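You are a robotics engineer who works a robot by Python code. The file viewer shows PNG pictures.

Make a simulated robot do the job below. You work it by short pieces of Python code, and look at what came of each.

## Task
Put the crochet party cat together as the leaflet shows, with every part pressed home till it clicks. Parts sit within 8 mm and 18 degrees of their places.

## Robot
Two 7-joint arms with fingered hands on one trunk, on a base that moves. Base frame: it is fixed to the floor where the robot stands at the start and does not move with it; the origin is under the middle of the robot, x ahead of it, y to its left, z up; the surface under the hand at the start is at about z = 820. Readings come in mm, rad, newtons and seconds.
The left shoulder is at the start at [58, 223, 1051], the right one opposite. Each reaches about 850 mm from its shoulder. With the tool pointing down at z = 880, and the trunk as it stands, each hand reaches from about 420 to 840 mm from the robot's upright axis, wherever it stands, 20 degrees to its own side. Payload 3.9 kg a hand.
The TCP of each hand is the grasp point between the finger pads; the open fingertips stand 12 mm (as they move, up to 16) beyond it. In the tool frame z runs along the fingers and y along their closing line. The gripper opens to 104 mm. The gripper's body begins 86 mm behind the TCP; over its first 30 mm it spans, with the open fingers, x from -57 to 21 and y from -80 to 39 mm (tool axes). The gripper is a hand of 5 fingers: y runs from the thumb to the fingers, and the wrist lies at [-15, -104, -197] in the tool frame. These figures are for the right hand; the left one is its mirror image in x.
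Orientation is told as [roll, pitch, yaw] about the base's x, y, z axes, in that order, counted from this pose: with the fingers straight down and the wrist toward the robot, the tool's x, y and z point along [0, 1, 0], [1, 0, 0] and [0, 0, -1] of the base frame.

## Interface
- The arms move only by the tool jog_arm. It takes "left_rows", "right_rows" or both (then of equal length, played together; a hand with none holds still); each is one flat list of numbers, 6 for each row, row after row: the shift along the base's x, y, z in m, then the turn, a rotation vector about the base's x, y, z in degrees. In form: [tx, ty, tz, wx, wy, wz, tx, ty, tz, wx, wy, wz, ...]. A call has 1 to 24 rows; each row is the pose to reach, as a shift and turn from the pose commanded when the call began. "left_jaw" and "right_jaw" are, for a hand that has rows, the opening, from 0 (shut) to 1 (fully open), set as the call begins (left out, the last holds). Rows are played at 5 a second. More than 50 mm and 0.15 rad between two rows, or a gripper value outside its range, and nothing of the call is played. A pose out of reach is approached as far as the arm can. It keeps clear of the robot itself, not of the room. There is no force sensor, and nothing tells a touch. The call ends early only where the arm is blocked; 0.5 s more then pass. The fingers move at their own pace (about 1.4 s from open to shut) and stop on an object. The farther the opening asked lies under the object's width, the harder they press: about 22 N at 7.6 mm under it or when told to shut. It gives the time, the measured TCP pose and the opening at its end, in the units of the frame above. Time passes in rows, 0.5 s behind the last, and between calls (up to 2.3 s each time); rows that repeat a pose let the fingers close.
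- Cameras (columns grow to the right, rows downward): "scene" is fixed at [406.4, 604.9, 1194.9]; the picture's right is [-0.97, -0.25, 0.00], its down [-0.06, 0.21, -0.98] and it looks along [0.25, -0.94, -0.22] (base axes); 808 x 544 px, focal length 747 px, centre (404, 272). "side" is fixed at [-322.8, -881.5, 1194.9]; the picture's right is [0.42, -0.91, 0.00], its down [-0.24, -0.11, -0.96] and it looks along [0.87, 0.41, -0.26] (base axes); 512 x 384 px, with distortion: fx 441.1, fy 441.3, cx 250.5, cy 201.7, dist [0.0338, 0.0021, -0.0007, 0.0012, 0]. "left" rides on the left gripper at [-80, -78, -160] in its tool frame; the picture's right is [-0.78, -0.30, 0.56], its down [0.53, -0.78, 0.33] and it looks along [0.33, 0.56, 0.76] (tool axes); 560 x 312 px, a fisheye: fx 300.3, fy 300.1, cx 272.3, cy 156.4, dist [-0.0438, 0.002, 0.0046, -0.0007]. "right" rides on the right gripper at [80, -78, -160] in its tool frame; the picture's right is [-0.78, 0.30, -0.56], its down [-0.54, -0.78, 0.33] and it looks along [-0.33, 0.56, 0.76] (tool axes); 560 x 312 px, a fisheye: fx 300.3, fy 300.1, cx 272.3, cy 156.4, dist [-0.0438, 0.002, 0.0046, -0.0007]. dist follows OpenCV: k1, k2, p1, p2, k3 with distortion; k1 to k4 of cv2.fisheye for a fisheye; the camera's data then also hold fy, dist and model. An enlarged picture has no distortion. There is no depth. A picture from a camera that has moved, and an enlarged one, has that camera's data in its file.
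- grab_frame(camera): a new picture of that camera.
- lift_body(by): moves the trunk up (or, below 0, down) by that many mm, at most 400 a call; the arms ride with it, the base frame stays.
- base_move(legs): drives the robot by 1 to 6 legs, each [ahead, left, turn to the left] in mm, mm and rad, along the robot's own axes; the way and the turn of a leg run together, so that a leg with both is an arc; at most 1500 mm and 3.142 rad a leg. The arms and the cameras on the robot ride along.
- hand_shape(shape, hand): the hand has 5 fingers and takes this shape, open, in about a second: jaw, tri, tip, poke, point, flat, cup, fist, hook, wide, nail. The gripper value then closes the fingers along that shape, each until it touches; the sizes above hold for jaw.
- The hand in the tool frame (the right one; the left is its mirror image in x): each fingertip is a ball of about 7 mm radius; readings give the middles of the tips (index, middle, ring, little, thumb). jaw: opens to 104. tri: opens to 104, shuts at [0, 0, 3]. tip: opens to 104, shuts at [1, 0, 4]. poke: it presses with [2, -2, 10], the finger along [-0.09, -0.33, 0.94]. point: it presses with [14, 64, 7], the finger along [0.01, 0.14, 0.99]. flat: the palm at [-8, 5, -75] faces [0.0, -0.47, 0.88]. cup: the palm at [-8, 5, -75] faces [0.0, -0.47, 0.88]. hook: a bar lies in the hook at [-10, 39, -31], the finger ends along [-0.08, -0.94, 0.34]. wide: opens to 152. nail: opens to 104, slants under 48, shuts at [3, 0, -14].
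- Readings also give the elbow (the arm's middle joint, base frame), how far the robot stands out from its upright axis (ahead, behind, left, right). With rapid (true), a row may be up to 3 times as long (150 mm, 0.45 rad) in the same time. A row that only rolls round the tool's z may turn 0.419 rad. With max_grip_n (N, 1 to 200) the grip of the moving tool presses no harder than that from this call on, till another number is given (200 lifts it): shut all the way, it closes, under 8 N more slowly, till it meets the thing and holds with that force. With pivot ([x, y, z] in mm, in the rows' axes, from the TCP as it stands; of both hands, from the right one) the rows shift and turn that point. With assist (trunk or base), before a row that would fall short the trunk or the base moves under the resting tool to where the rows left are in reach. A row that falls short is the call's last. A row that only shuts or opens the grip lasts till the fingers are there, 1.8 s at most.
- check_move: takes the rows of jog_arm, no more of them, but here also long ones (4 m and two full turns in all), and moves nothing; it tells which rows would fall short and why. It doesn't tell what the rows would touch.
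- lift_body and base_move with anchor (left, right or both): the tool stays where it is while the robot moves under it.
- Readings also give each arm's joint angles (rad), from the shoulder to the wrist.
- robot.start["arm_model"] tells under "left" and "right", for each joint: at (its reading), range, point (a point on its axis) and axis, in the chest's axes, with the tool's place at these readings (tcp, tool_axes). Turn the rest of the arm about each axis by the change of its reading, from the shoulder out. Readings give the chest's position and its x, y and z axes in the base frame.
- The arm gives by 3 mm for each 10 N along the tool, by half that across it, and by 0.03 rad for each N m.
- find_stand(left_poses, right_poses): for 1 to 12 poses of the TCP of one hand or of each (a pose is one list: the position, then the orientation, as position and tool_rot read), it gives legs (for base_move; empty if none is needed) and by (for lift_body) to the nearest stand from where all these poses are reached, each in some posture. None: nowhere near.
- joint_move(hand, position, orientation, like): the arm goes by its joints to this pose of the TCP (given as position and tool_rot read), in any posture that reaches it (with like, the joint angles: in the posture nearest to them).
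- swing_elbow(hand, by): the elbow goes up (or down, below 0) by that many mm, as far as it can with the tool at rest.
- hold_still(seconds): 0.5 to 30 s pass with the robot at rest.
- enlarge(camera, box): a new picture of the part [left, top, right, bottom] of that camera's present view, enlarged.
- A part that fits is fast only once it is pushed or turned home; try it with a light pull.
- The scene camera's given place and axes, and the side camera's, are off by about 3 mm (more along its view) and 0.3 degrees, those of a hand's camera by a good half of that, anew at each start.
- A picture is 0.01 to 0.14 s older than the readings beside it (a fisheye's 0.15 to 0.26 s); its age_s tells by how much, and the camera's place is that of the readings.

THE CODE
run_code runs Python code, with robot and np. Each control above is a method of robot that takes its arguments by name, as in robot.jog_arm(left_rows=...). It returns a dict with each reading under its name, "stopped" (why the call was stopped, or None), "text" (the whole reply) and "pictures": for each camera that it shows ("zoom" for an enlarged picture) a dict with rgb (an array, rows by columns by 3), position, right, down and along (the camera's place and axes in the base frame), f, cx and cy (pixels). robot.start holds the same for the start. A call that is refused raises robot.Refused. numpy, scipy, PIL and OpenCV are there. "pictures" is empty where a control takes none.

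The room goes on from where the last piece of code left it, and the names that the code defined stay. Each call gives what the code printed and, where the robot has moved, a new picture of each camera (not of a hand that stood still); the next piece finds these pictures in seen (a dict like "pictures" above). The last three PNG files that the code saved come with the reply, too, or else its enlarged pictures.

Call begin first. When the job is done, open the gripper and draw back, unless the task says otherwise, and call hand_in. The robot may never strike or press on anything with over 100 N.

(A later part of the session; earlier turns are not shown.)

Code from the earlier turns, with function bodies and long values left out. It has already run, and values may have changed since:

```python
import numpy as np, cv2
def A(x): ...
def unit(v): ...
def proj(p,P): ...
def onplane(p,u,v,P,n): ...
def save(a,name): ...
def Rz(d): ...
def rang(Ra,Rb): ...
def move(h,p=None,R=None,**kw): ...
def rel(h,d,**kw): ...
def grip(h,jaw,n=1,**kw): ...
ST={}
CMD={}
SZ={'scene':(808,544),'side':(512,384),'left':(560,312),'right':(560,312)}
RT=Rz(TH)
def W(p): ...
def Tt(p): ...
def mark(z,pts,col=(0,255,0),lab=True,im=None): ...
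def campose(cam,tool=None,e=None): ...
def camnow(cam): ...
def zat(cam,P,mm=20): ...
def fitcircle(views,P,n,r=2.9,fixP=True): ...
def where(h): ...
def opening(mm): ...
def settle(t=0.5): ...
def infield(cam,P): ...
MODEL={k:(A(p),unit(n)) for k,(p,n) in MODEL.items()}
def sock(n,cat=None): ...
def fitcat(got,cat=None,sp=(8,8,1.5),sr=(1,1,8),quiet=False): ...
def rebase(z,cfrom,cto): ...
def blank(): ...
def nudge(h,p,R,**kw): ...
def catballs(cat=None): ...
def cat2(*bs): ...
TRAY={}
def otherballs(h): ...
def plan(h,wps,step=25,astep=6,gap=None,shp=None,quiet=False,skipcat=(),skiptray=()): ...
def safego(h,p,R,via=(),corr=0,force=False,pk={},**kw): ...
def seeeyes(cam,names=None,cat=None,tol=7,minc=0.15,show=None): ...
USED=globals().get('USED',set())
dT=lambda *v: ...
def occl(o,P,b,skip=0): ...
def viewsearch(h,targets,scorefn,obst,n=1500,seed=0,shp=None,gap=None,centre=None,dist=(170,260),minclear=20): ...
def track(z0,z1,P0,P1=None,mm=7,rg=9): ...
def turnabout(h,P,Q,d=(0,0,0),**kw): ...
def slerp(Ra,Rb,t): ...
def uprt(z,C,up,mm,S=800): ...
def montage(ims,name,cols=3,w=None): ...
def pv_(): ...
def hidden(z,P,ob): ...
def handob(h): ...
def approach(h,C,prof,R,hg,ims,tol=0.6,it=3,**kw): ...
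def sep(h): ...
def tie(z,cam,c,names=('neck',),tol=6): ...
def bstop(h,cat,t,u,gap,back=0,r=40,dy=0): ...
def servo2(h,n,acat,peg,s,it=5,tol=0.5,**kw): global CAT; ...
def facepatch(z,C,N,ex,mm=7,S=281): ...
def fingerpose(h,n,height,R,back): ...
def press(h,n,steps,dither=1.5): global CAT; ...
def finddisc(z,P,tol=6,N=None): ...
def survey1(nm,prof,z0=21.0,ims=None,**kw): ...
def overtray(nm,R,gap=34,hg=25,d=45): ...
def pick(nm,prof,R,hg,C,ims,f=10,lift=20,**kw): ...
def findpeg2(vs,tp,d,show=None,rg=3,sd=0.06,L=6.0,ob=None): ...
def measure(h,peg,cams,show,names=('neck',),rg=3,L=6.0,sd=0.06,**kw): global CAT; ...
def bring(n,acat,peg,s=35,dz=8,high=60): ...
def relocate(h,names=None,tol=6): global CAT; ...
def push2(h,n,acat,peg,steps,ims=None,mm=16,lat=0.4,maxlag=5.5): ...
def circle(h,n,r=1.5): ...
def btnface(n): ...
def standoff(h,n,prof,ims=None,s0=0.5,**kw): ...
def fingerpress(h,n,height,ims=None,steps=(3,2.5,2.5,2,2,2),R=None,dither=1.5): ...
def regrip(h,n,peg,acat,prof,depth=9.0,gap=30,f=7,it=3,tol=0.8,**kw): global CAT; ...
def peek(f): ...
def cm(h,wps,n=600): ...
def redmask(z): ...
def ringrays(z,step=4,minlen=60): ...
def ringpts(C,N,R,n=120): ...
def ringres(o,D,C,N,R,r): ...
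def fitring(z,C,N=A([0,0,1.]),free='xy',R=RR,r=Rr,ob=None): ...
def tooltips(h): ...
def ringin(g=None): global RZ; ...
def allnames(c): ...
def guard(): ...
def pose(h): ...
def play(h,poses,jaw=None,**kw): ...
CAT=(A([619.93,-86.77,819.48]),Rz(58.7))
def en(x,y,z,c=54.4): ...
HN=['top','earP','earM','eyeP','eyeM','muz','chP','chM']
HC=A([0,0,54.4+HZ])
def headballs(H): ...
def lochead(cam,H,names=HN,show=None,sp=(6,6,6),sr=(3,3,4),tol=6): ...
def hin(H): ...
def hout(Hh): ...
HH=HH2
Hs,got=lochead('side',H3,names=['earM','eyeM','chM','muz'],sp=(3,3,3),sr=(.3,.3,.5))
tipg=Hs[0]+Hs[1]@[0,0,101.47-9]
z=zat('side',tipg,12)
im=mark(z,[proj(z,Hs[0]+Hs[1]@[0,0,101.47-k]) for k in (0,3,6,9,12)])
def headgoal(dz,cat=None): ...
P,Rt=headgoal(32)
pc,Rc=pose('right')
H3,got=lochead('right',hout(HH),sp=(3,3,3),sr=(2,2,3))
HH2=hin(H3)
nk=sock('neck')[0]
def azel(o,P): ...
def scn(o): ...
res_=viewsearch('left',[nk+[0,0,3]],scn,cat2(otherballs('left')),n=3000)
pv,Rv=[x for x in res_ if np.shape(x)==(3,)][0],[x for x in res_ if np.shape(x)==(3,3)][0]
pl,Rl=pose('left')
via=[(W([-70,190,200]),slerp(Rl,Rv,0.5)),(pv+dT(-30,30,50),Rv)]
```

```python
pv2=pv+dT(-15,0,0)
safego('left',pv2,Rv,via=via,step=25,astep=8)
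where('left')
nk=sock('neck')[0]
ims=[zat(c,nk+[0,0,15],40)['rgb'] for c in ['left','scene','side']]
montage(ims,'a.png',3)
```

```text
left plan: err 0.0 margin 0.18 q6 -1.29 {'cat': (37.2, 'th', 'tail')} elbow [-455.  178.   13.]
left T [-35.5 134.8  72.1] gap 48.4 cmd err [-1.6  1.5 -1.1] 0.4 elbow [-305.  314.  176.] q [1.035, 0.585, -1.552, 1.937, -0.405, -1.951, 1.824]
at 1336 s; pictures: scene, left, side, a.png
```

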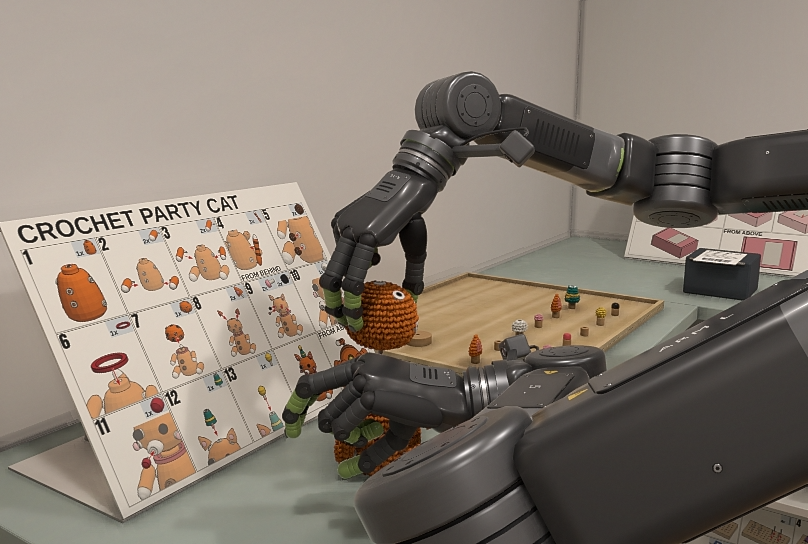

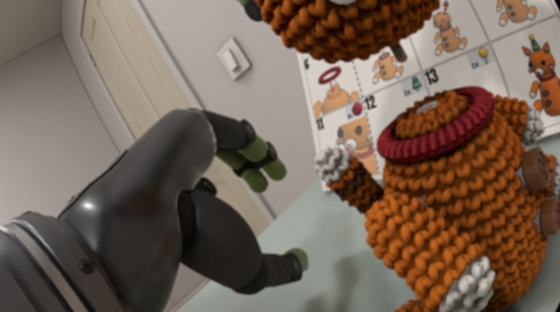

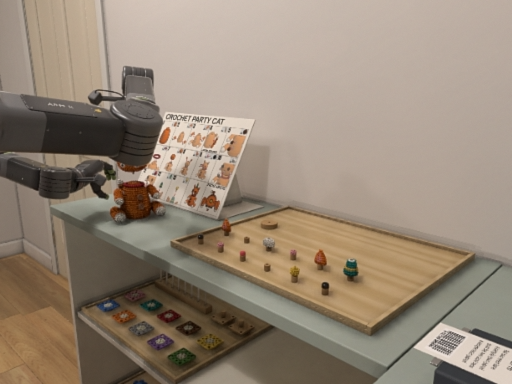

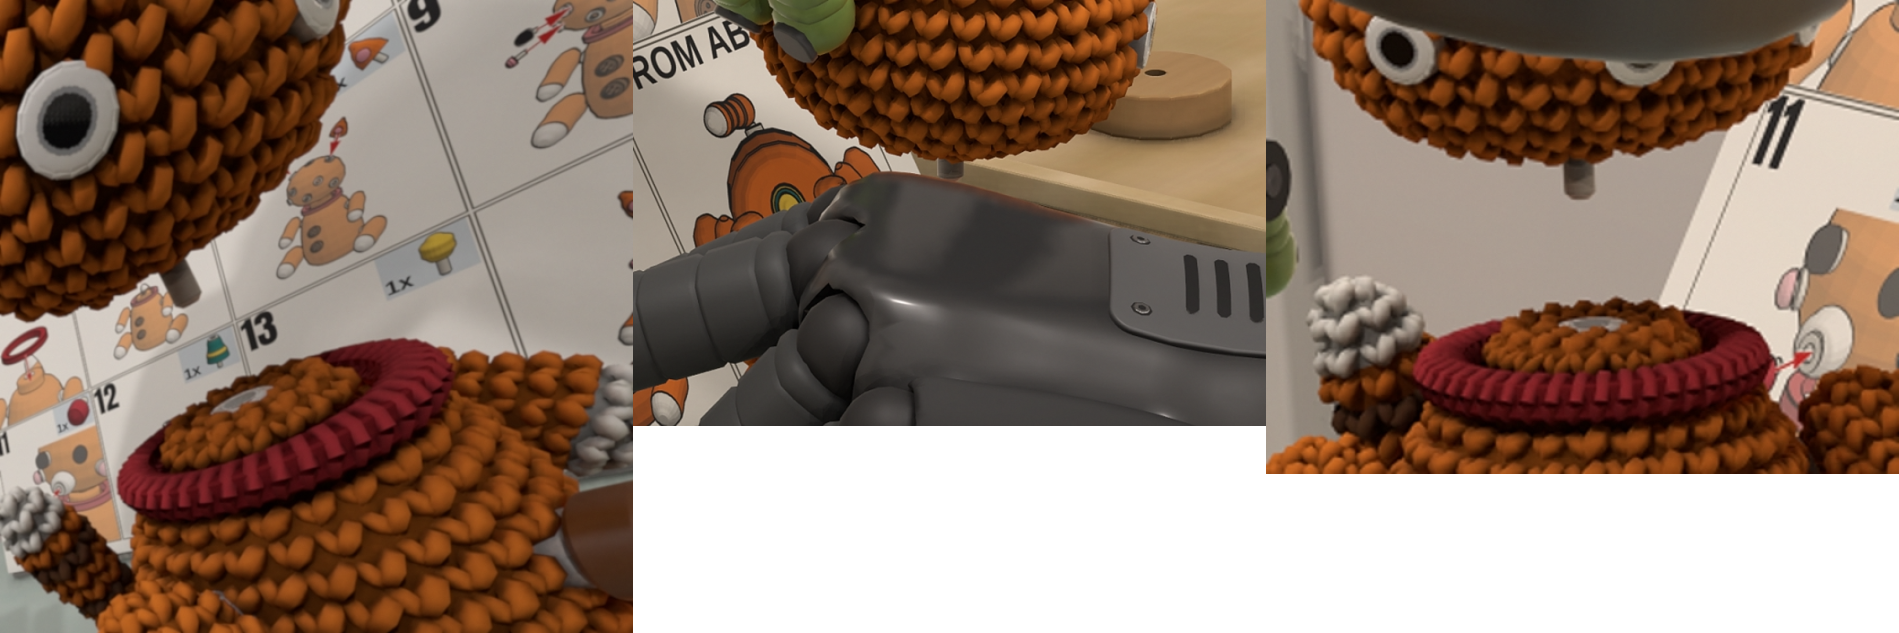

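```python
safego('left',pv2+dT(-22,30,-10),Rv,step=15)
H3,got=lochead('right',hout(HH),sp=(3,3,3),sr=(2,2,3)); HH2=hin(H3)
print('slip',(HH2[0]+HH2[1]@HC-HH[0]-HH[1]@HC).round(2),rang(HH2[1],HH[1]),ST['right_finger_gap'])
HH=HH2
P,Rt=headgoal(14); pc,Rc=pose('right')
nudge('right',P,Rt); settle()
where('right')
def neckviews(cams=('left','scene','side'),mm=11,dz=4):
    out=[]
    for c in cams:
        z=zat(c,nk+[0,0,dz],mm*1.25); out.append((c,z,uprt(z,nk+[0,0,dz],A([0,0,1.]),mm,S=600)))
    return out
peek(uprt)
V=neckviews()
print([type(v[2]) for v in V],[np.round(azel(A(v[1]['position']),nk)) for v in V])
montage([v[2] if not isinstance(v[2],(tuple,dict)) else (v[2]['rgb'] if isinstance(v[2],dict) else v[2][0]) for v in V],'a.png',3)
```

```text
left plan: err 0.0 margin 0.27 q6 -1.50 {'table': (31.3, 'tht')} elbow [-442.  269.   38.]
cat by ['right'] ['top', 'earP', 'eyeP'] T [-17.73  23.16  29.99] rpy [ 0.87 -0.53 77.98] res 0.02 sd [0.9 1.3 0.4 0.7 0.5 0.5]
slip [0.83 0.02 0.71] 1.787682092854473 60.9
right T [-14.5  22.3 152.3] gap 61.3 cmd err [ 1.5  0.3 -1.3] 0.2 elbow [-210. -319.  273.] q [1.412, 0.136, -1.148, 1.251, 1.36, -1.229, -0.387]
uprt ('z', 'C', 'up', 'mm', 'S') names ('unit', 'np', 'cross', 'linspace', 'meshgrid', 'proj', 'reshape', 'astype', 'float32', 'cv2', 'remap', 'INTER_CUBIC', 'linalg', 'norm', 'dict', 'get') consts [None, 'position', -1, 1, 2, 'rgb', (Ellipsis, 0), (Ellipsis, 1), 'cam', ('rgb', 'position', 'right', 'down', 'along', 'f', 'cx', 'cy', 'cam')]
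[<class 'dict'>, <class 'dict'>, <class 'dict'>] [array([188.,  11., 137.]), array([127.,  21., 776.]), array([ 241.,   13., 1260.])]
at 1339 s; pictures: scene, right, left, side, a.png
```

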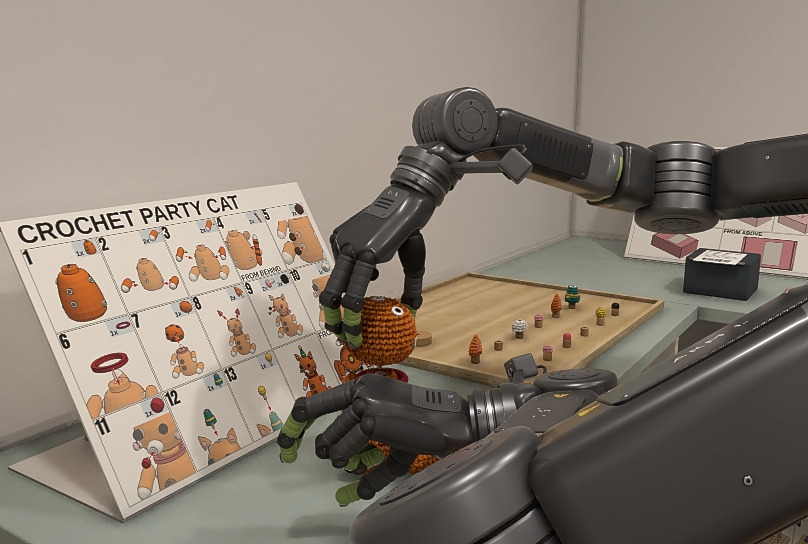

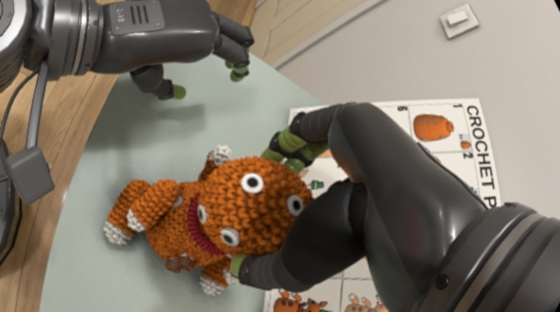

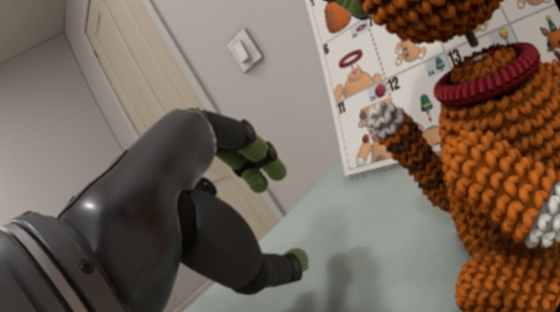

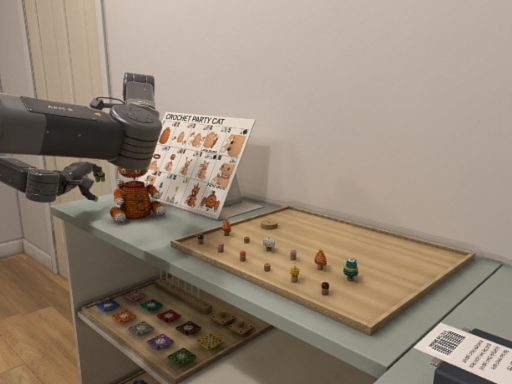

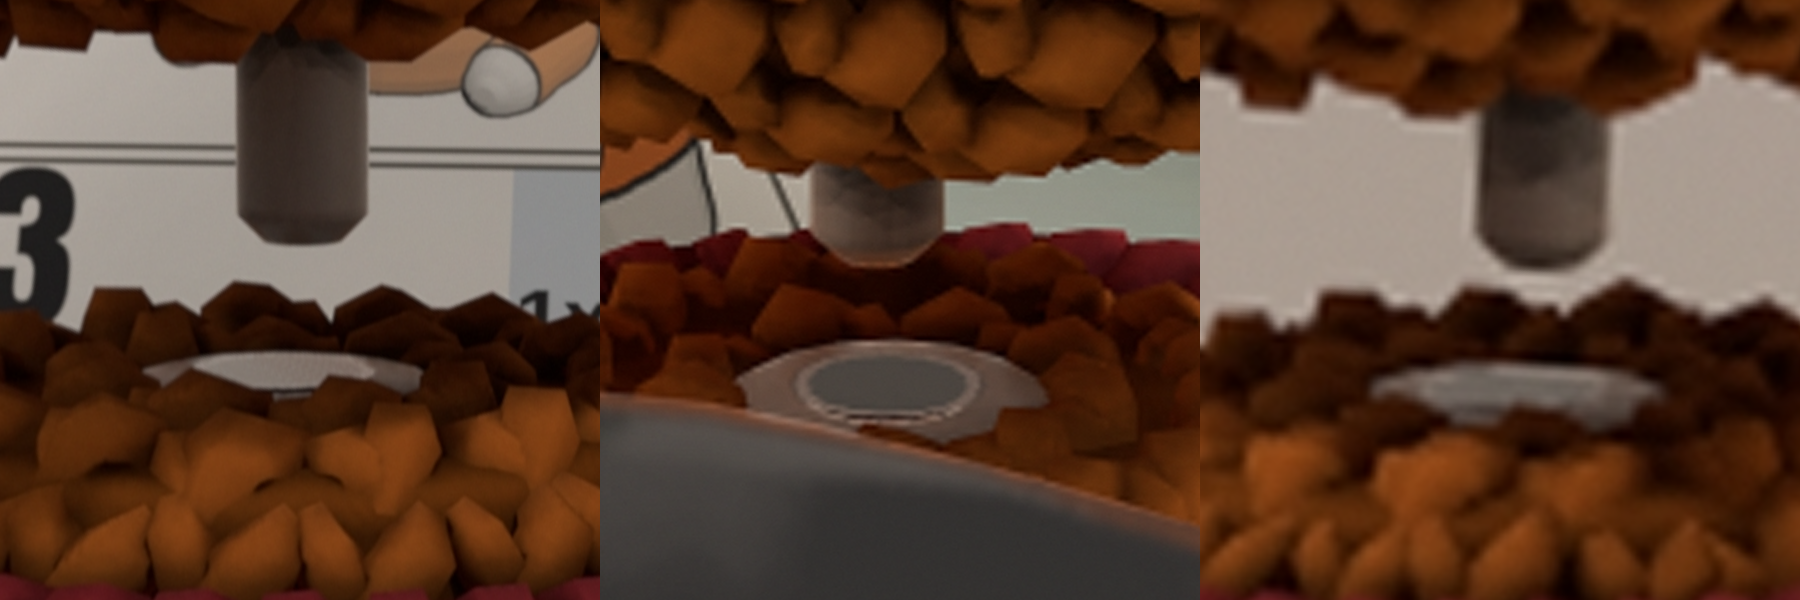

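```python
move('right',CMD['right'][0]+dT(-0.9,0.65,-3),step=2); settle()
V=neckviews(); montage([v[2]['rgb'] for v in V],'a.png',3)
where('right')
```

```text
right T [-14.6  22.9 150. ] gap 61.3 cmd err [ 2.2  0.3 -0.6] 0.2 elbow [-209. -319.  268.] q [1.407, 0.138, -1.15, 1.257, 1.356, -1.225, -0.384]
at 1340 s; pictures: scene, side, a.png
```

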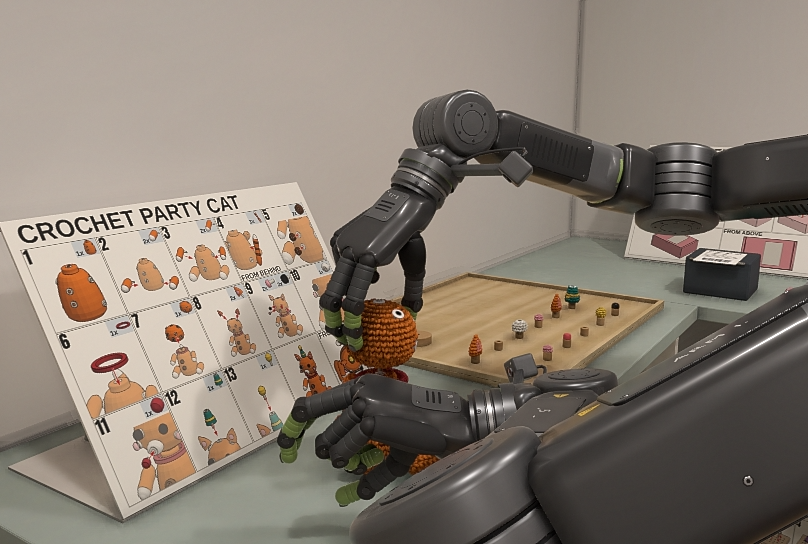

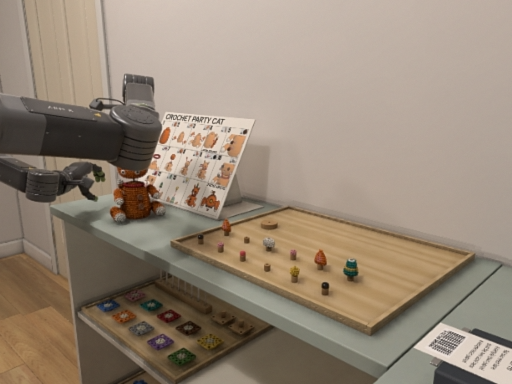

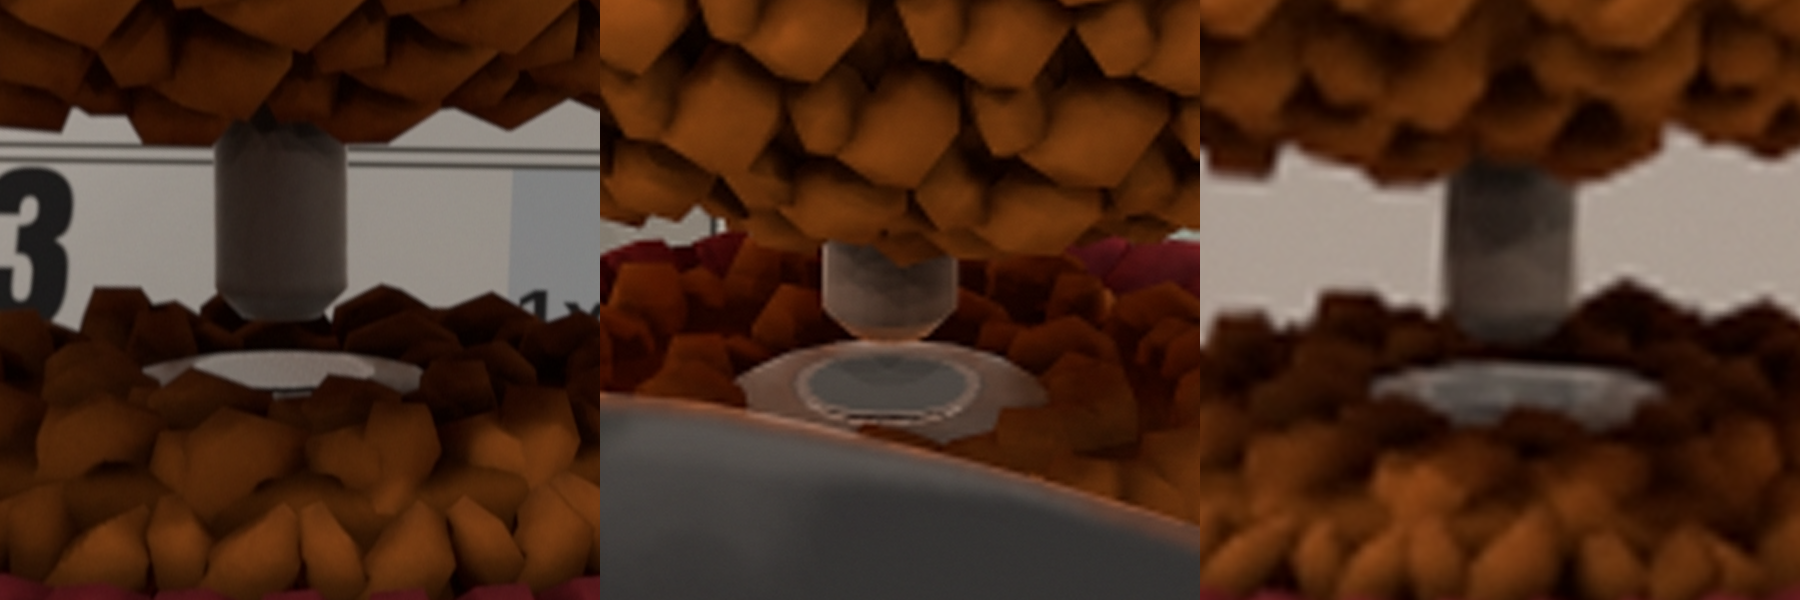

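```python
def vertoff(cam,n,H):
    got=seeeyes(cam,[n],cat=H,tol=5,minc=0.15)
    if not got: return None
    _,z,uv=got[0]; P=sock(n,H)[0]; v=A(z['position'])-P; v[2]=0
    Q=onplane(z,uv[0],uv[1],P,unit(v)); return (RT.T@(Q-sock(n)[0])).round(2)
def hstate():
    H=hout(HH); print('scene earP',vertoff('scene','earP',H),'side chP',vertoff('side','chP',H),'lag',(RT.T@(pose('right')[0]-CMD['right'][0])).round(1),'gap',ST['right_finger_gap'])
hstate()
ims=[]
for dz in [3,3,3,2]:
    move('right',CMD['right'][0]+[0,0,-dz],step=1.5); settle(); hstate()
    ims.append(neckviews(('left',),mm=16)[0][2]['rgb'])
montage(ims,'a.png',4)
```

```text
scene earP [ 0.76  0.37 11.27] side chP [ 1.04  0.53 11.12] lag [ 2.2  0.3 -0.6] gap 61.3
scene earP [0.66 1.89 9.85] side chP None lag [ 1.4  1.2 -0.8] gap 61.8
scene earP [0.27 0.4  6.22] side chP [1.46 0.86 5.79] lag [2.4 0.7 0.4] gap 61.8
scene earP [-0.24 -1.06  3.57] side chP [ 0.54 -1.37  3.35] lag [ 1.  -1.3  1.6] gap 62.7
scene earP [0.21 0.18 1.11] side chP [ 1.25 -0.02  0.48] lag [ 1.7  0.1 -0.2] gap 62.7
at 1346 s; pictures: scene, right, side, a.png
```

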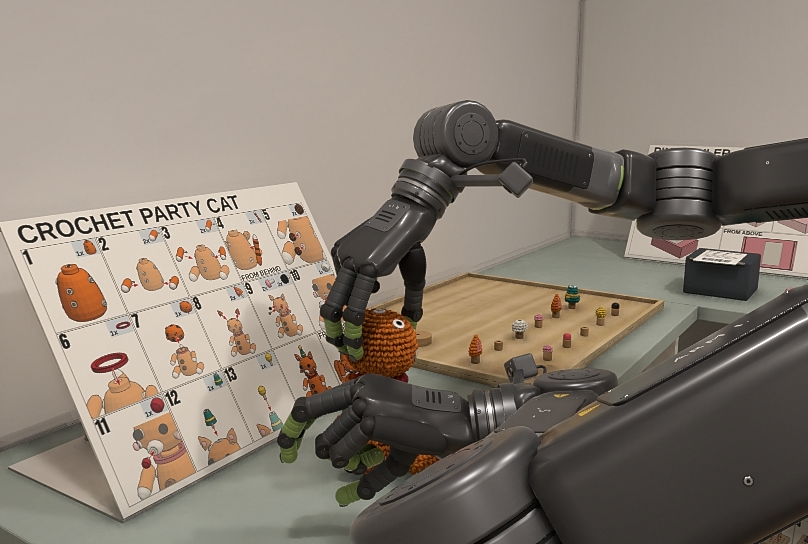

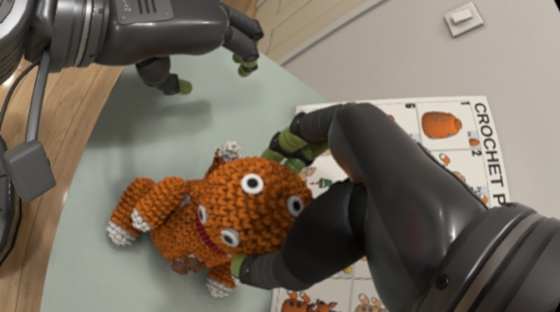

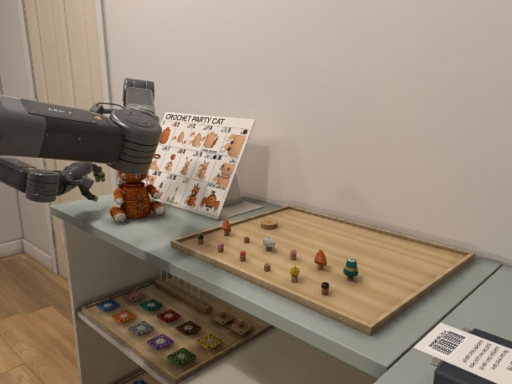

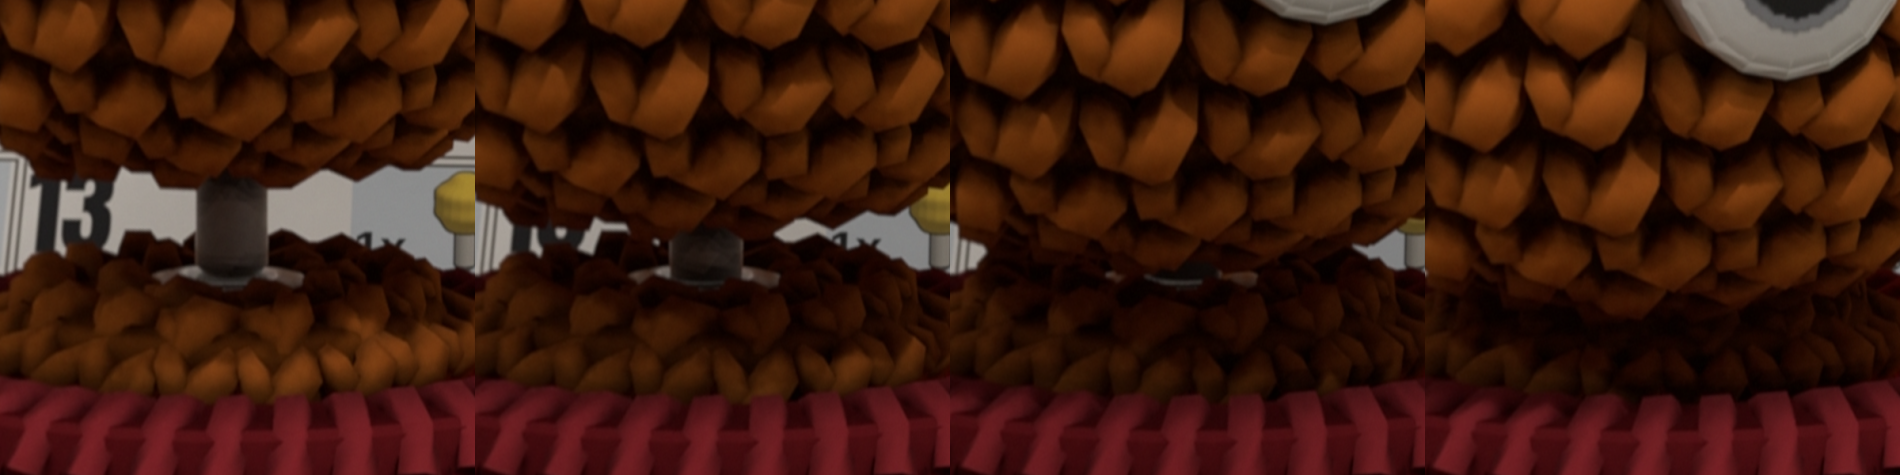

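```python
grip('right',0,n=2,max_grip_n=18)
for dz in [2,2,2,1.5]:
    move('right',CMD['right'][0]+[0,0,-dz],step=1.5); settle(); hstate()
    if (pose('right')[0]-CMD['right'][0])[2]>5: break
H3,got=lochead('right',hout(HH),sp=(3,3,3),sr=(2,2,3)); HH2=hin(H3)
print('slip',(HH2[0]+HH2[1]@HC-HH[0]-HH[1]@HC).round(2),rang(HH2[1],HH[1]),ST['right_finger_gap'])
montage([zat(c,nk+[0,0,10],45)['rgb'] for c in ['left','side']],'a.png',2)
```

```text
scene earP [ 0.58  0.17 -0.23] side chP None lag [ 1.2 -0.4  0.8] gap 61.1
scene earP [ 0.55  0.3  -0.12] side chP None lag [ 1.4 -0.3  2.4] gap 60.0
scene earP [0.05 0.15 0.37] side chP None lag [1.5 0.1 5.1] gap 60.9
cat by ['right'] ['top', 'earP', 'eyeP'] T [-16.12  23.96   0.51] rpy [ 0.56 -0.82 81.27] res 0.01 sd [0.9 1.1 0.4 0.6 0.5 0.5]
slip [-0.45  0.26 -1.28] 2.162285131772001 60.9
at 1350 s; pictures: scene, side, a.png
```

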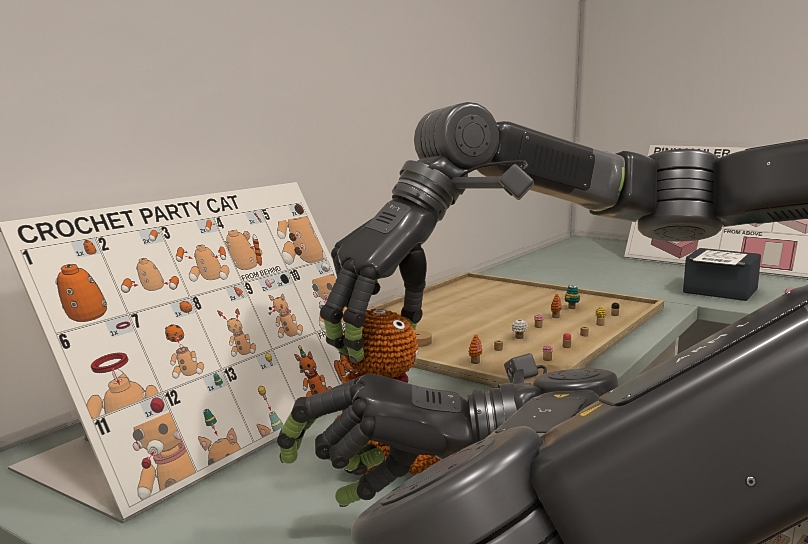

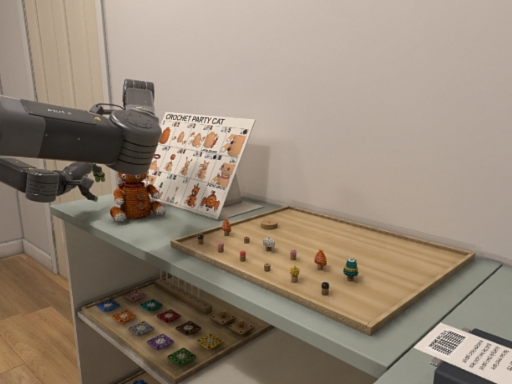

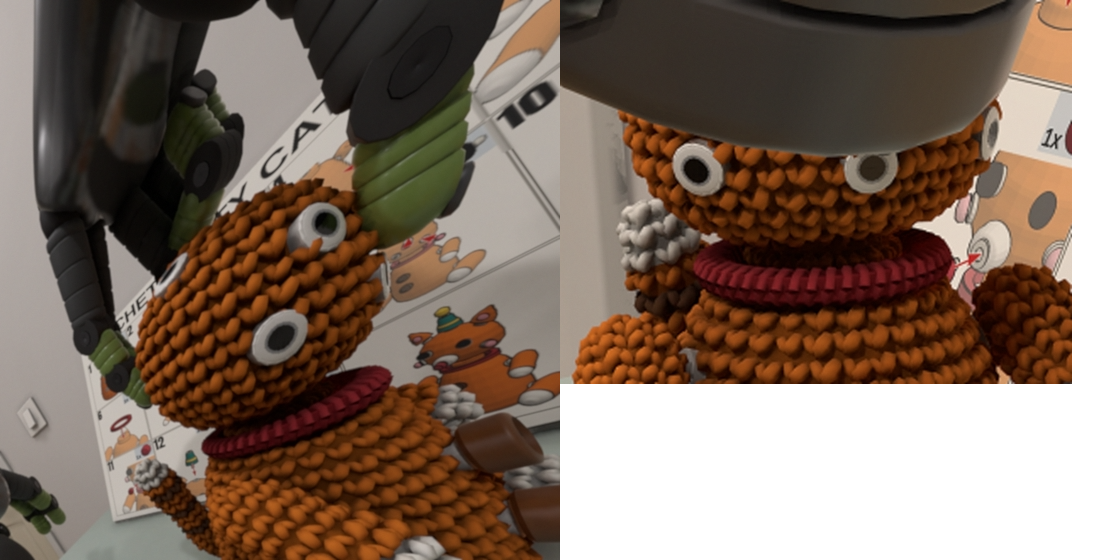

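```python
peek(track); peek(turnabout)
Pb=sock('b1')[0]; Pch=sock('chP')[0]
def snap(): return zat('left',Pb,14),zat('left',Pch,14),zat('side',Pb,25)
s0=snap()
def cmp(s0):
    s1=snap(); out=[]
    for a,b,P in zip(s0,s1,[Pb,Pch,Pb]):
        try: t=track(a,b,P,mm=6,rg=7); out.append(t)
        except Exception as e: out.append(str(e))
    return out,s1
for dz in [4,3,2.5]:
    move('right',CMD['right'][0]+[0,0,dz],step=1.5); settle(); hstate()
    o,s1=cmp(s0); print(o)
montage([zat(c,nk+[0,0,0],50)['rgb'] for c in ['left','side']],'a.png',2)
```

```text
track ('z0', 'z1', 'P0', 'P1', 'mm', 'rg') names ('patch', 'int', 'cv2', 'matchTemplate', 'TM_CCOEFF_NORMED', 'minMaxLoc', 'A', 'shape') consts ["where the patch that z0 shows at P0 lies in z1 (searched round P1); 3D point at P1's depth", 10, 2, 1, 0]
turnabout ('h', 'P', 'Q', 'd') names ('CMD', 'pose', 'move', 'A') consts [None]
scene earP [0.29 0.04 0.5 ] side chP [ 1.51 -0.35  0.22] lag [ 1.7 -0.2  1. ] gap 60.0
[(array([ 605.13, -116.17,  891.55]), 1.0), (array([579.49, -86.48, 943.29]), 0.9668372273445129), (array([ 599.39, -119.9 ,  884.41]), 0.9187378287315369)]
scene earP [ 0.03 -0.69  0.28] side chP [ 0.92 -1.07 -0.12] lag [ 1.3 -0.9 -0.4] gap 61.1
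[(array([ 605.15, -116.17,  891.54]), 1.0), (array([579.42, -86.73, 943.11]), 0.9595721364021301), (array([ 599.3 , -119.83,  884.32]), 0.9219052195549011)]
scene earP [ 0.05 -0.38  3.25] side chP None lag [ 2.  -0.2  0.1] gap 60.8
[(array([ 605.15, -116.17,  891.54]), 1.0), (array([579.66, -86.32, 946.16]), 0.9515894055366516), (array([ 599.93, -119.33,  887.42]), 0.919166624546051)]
at 1354 s; pictures: scene, right, side, a.png
```

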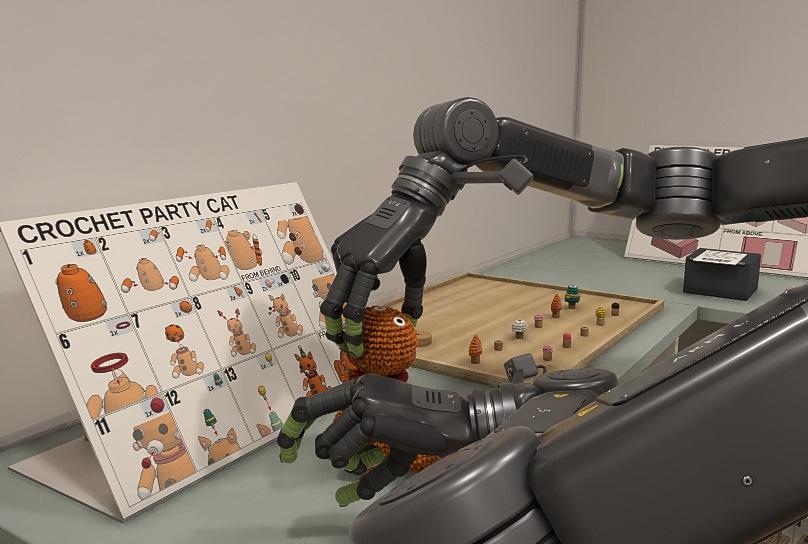

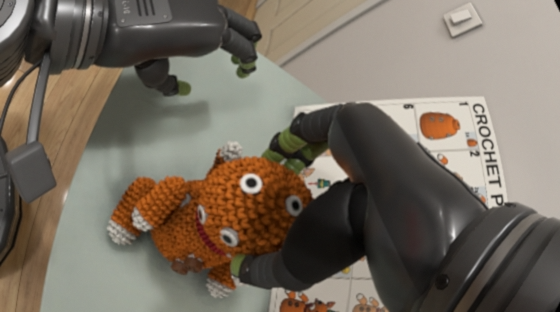

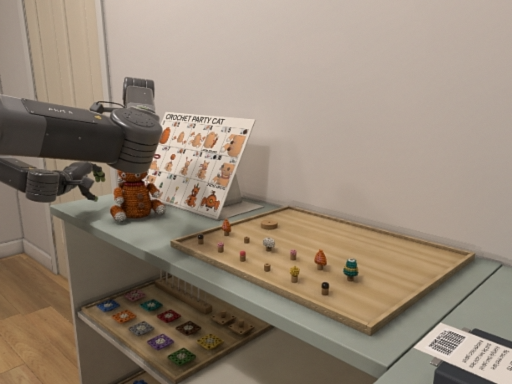

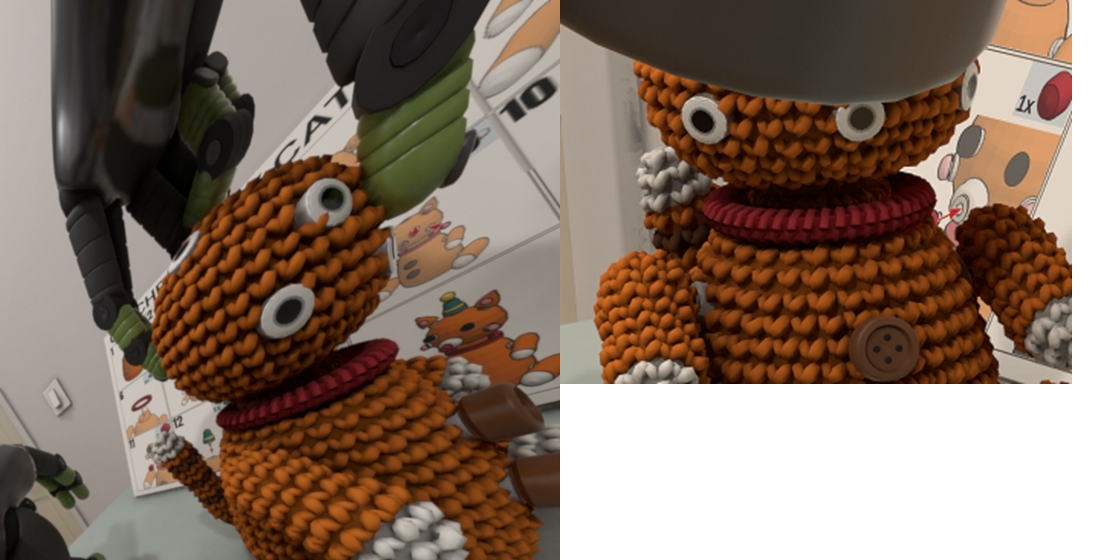

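```python
move('right',CMD['right'][0]+dT(8,-25,0),step=4); settle()
move('right',CMD['right'][0]+[0,0,-5.0],step=1.5); settle()
H3,got=lochead('right',hout(HH),sp=(3,3,3),sr=(2,2,3)); HH=hin(H3); CAT=H3
Pb=sock('b1')[0]; Pm=sock('muz')[0]; nk=sock('neck')[0]
a0=zat('side',Pb,25); m0=zat('side',Pm,25)
tb0=track(a0,zat('side',Pb,25),Pb,mm=7)[0]
turnabout('right',nk,Rz(8),astep=2); settle()
a1=zat('side',Pb,25); m1=zat('side',Pm,25)
tb=track(a0,a1,Pb,mm=7,rg=9); tm=track(m0,m1,Pm,mm=6,rg=9)
print('b1 moved',RT.T@(tb[0]-Pb),tb[1],'muz moved',RT.T@(tm[0]-Pm),tm[1])
print('deg',np.degrees(np.linalg.norm(tb[0]-Pb)/41),np.degrees(np.linalg.norm(tm[0]-Pm)/34))
H3,got=lochead('right',hout(HH),sp=(3,3,3),sr=(2,2,3))
montage([a0['rgb'],a1['rgb'],m0['rgb'],m1['rgb']],'a.png',4)
```

```text
cat by ['right'] ['top', 'earP', 'eyeP'] T [-4.16 -4.24  0.73] rpy [-0.3  -0.06 80.01] res 0.01 sd [0.9 1.2 0.3 0.7 0.5 0.5]
b1 moved [ 4.09 -2.38  0.3 ] 0.7857439517974854 muz moved [ 2.64 -1.49  0.4 ] 0.7177257537841797
deg 6.6213561497780375 5.155628784418613
cat by ['right'] ['top', 'earP', 'eyeP'] T [-8.28 -3.38  1.06] rpy [ 0.18 -0.17 88.35] res 0.01 sd [1.  1.1 0.3 0.6 0.5 0.5]
at 1360 s; pictures: scene, right, side, a.png
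```

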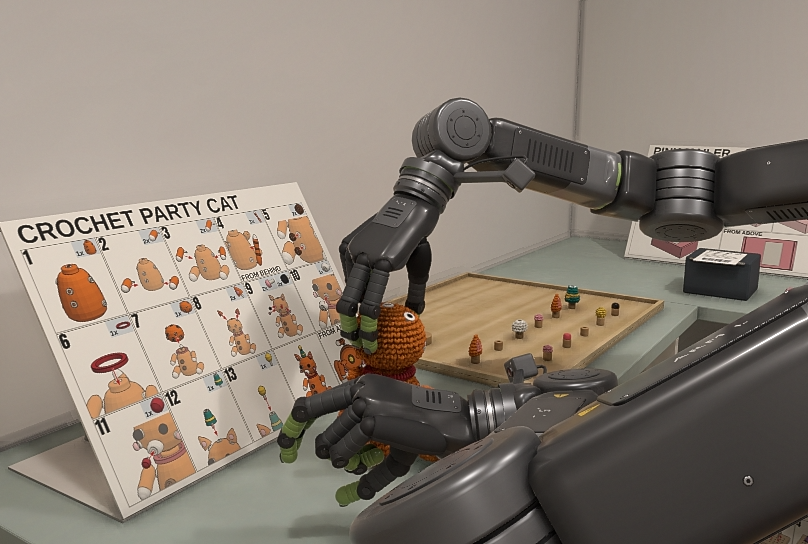

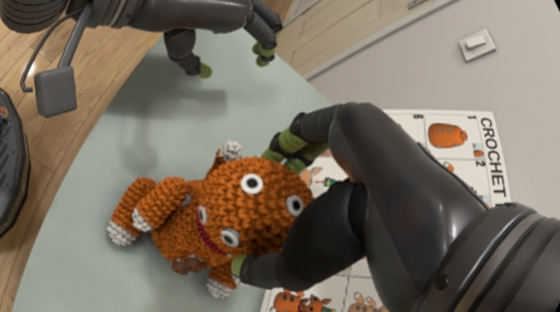

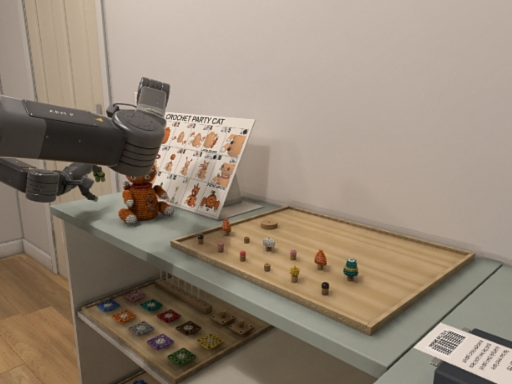

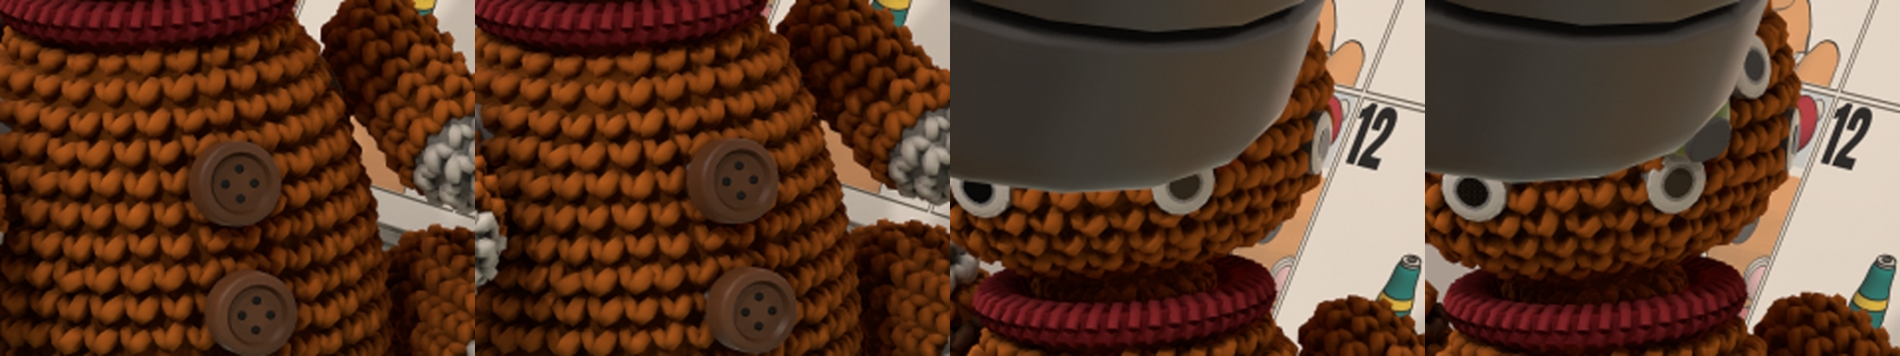

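```python
move('right',CMD['right'][0]+[0,0,1.5],step=1.5)
grip('right',0,n=1,max_grip_n=5)
grip('right',opening(88),n=4); settle()
rel('right',[0,0,60],step=10); settle()
USED.add('neck')
CAT=H3
got=seeeyes('right',HN,tol=7,minc=0.2)
CAT=fitcat(got,cat=CAT,sp=(5,5,1.5),sr=(0.5,0.5,3))
for c in ['scene','side','left']:
    try:
        g=seeeyes(c,HN,tol=7,minc=0.2); fitcat(g,cat=CAT,sp=(5,5,1.5),sr=(0.5,0.5,3))
    except Exception as e: print(c,e)
_catballs=catballs
def catballs(cat=None):
    return cat2(_catballs(cat),headballs(cat or CAT))
print(len(catballs()[0]))
montage([zat(c,sock('neck')[0],90)['rgb'] for c in ['right','side']],'a.png',2)
```

```text
cat by ['right'] ['top', 'earP', 'earM', 'eyeP'] T [-7.01 -3.41 -0.8 ] rpy [ 0.06 -0.08 88.17] res 0.04 sd [0.5 0.4 0.3 0.3 0.2 0.1]
cat by ['scene'] ['top', 'earP'] T [-6.86 -4.71 -0.86] rpy [ 0.28 -0.11 87.82] res 0.01 sd [1.3 3.3 0.9 0.5 0.3 0.5]
cat by ['side'] ['earP', 'eyeP', 'eyeM', 'chP'] T [-7.83 -6.45 -0.12] rpy [ 0.06  0.02 88.04] res 0.03 sd [1.4 1.1 0.3 0.2 0.2 0.3]
left need at least one array to concatenate
945
at 1366 s; pictures: scene, right, side, a.png
```

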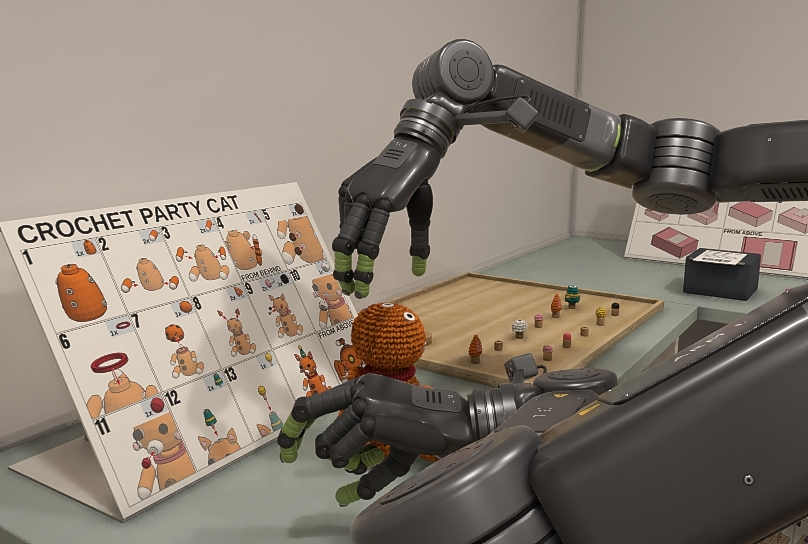

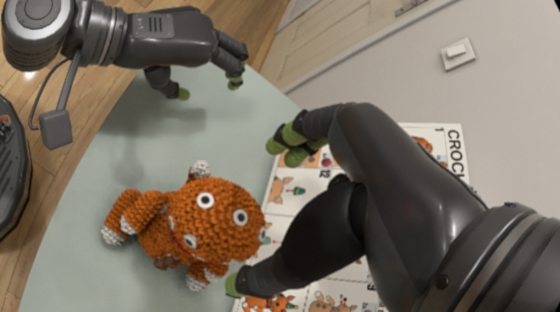

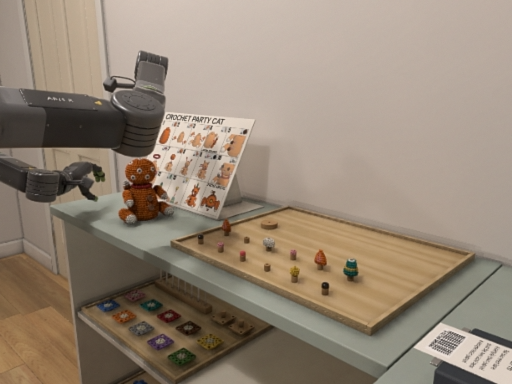

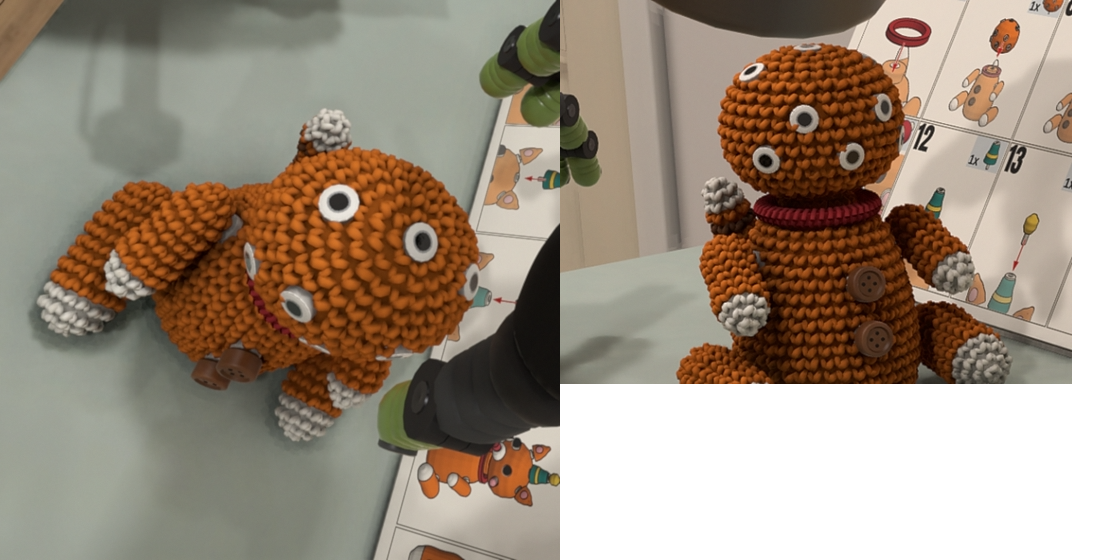

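```python
HV={n:[] for n in HN}
def grabviews(cam):
    got=seeeyes(cam,HN,tol=7,minc=0.2)
    if len(got)<2: print('few',cam); return
    c=fitcat(got,cat=CAT,sp=(5,5,2),sr=(0.5,0.5,1.5))
    I=(np.zeros(3),np.eye(3))
    for n,z,uv in got: HV[n].append(rebase(z,c,I))
for c in ['right','side','scene']: grabviews(c)
hc=CAT[0]+CAT[1]@HC
def sc_(az0,el0):
    def f_(o):
        az,el,d=azel(o,hc); return -abs(az-az0)/15-abs(el-el0)/8-d/300
    return f_
grip('right',opening(30),n=1)
VP=[]
for az0,el0 in [(250,25),(290,30)]:
    VP.append(viewsearch('right',[hc+CAT[1]@[-40,0,0],hc+[0,0,40]],sc_(az0,el0),cat2(otherballs('right')),n=2500,minclear=35))
blank()
```

```text
cat by ['right'] ['top', 'earP', 'earM', 'eyeP'] T [-6.74 -3.62 -0.96] rpy [-0.01  0.   88.13] res 0.04 sd [0.5 0.4 0.3 0.3 0.2 0.1]
cat by ['side'] ['earP', 'eyeP', 'eyeM', 'chP'] T [-7.82 -6.43 -0.11] rpy [ 0.06  0.02 88.04] res 0.03 sd [1.4 1.1 0.3 0.2 0.2 0.3]
cat by ['scene'] ['top', 'earP'] T [-6.71 -4.85 -0.92] rpy [ 0.28 -0.12 87.87] res 0.01 sd [1.4 3.5 1.  0.5 0.3 0.5]
788 score -0.42 tcp [  -7. -132.   58.] cam [ -77. -195.  229.] clear 43.1 q [ 0.86  0.63 -0.85  1.59  1.24 -0.83  0.62] elbow [-322. -472.  154.]
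1141 score -0.53 tcp [  42. -108.   96.] cam [  66. -209.  261.] clear 52.2 q [ 1.06  0.43 -0.82  1.16  1.5  -1.13  1.04] elbow [-264. -413.  182.]
at 1368 s; pictures: scene, right, side, z.png
```

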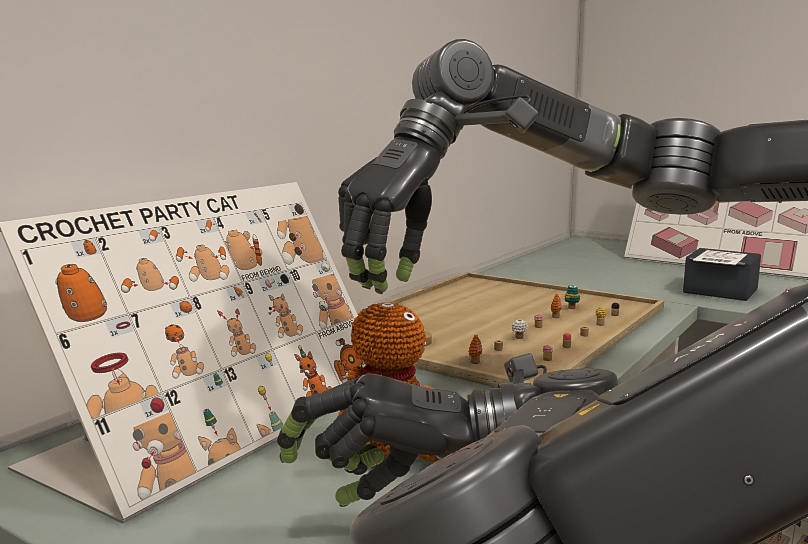

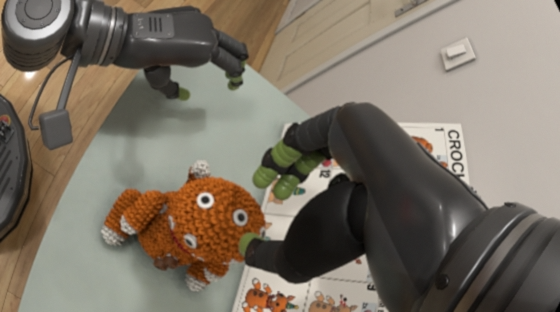

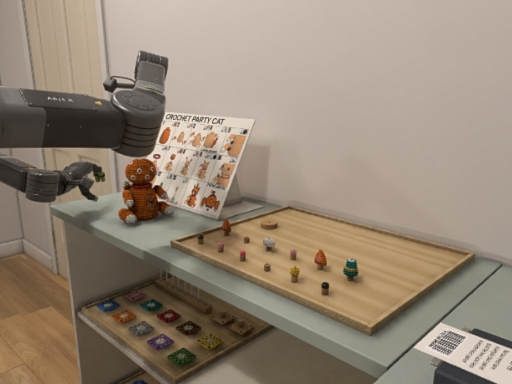

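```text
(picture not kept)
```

```python
pc,Rc=pose('right')
safego('right',VP[1][0],VP[1][1],via=[(pc+[0,0,25],Rc),(W([20,-140,200]),VP[1][1])],step=30)
grabviews('right')
safego('right',VP[0][0]+[0,0,10],VP[0][1],step=30)
grabviews('right')
for n in HN:
    try:
        o=fitcircle(HV[n],MODEL[n][0],MODEL[n][1],fixP=False)
        print(n,len(HV[n]),[np.round(x,3) for x in o],'model',MODEL[n][1].round(3))
    except Exception as e: print(n,len(HV[n]),e)
blank()
```

```text
right plan: err 0.0 margin 0.56 q6 -1.14 {} elbow [-265. -412.  180.]
cat by ['right'] ['top', 'eyeP', 'eyeM', 'chM'] T [-7.   -7.29 -0.18] rpy [ 0.13  0.67 88.51] res 0.11 sd [0.3 0.5 0.2 0.3 0.2 0.2]
right plan: err 0.0 margin 0.88 q6 -0.86 {} elbow [-320. -472.  153.]
cat by ['right'] ['top', 'eyeP', 'eyeM', 'muz'] T [-8.04 -4.04 -0.71] rpy [-0.31 -0.21 87.96] res 0.14 sd [0.6 0.5 0.2 0.2 0.3 0.3]
top 4 too many values to unpack (expected 2)
earP 3 too many values to unpack (expected 2)
earM 1 too many values to unpack (expected 2)
eyeP 4 too many values to unpack (expected 2)
eyeM 3 too many values to unpack (expected 2)
muz 1 too many values to unpack (expected 2)
chP 1 too many values to unpack (expected 2)
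chM 1 too many values to unpack (expected 2)
at 1378 s; pictures: scene, right, side, z.png
```

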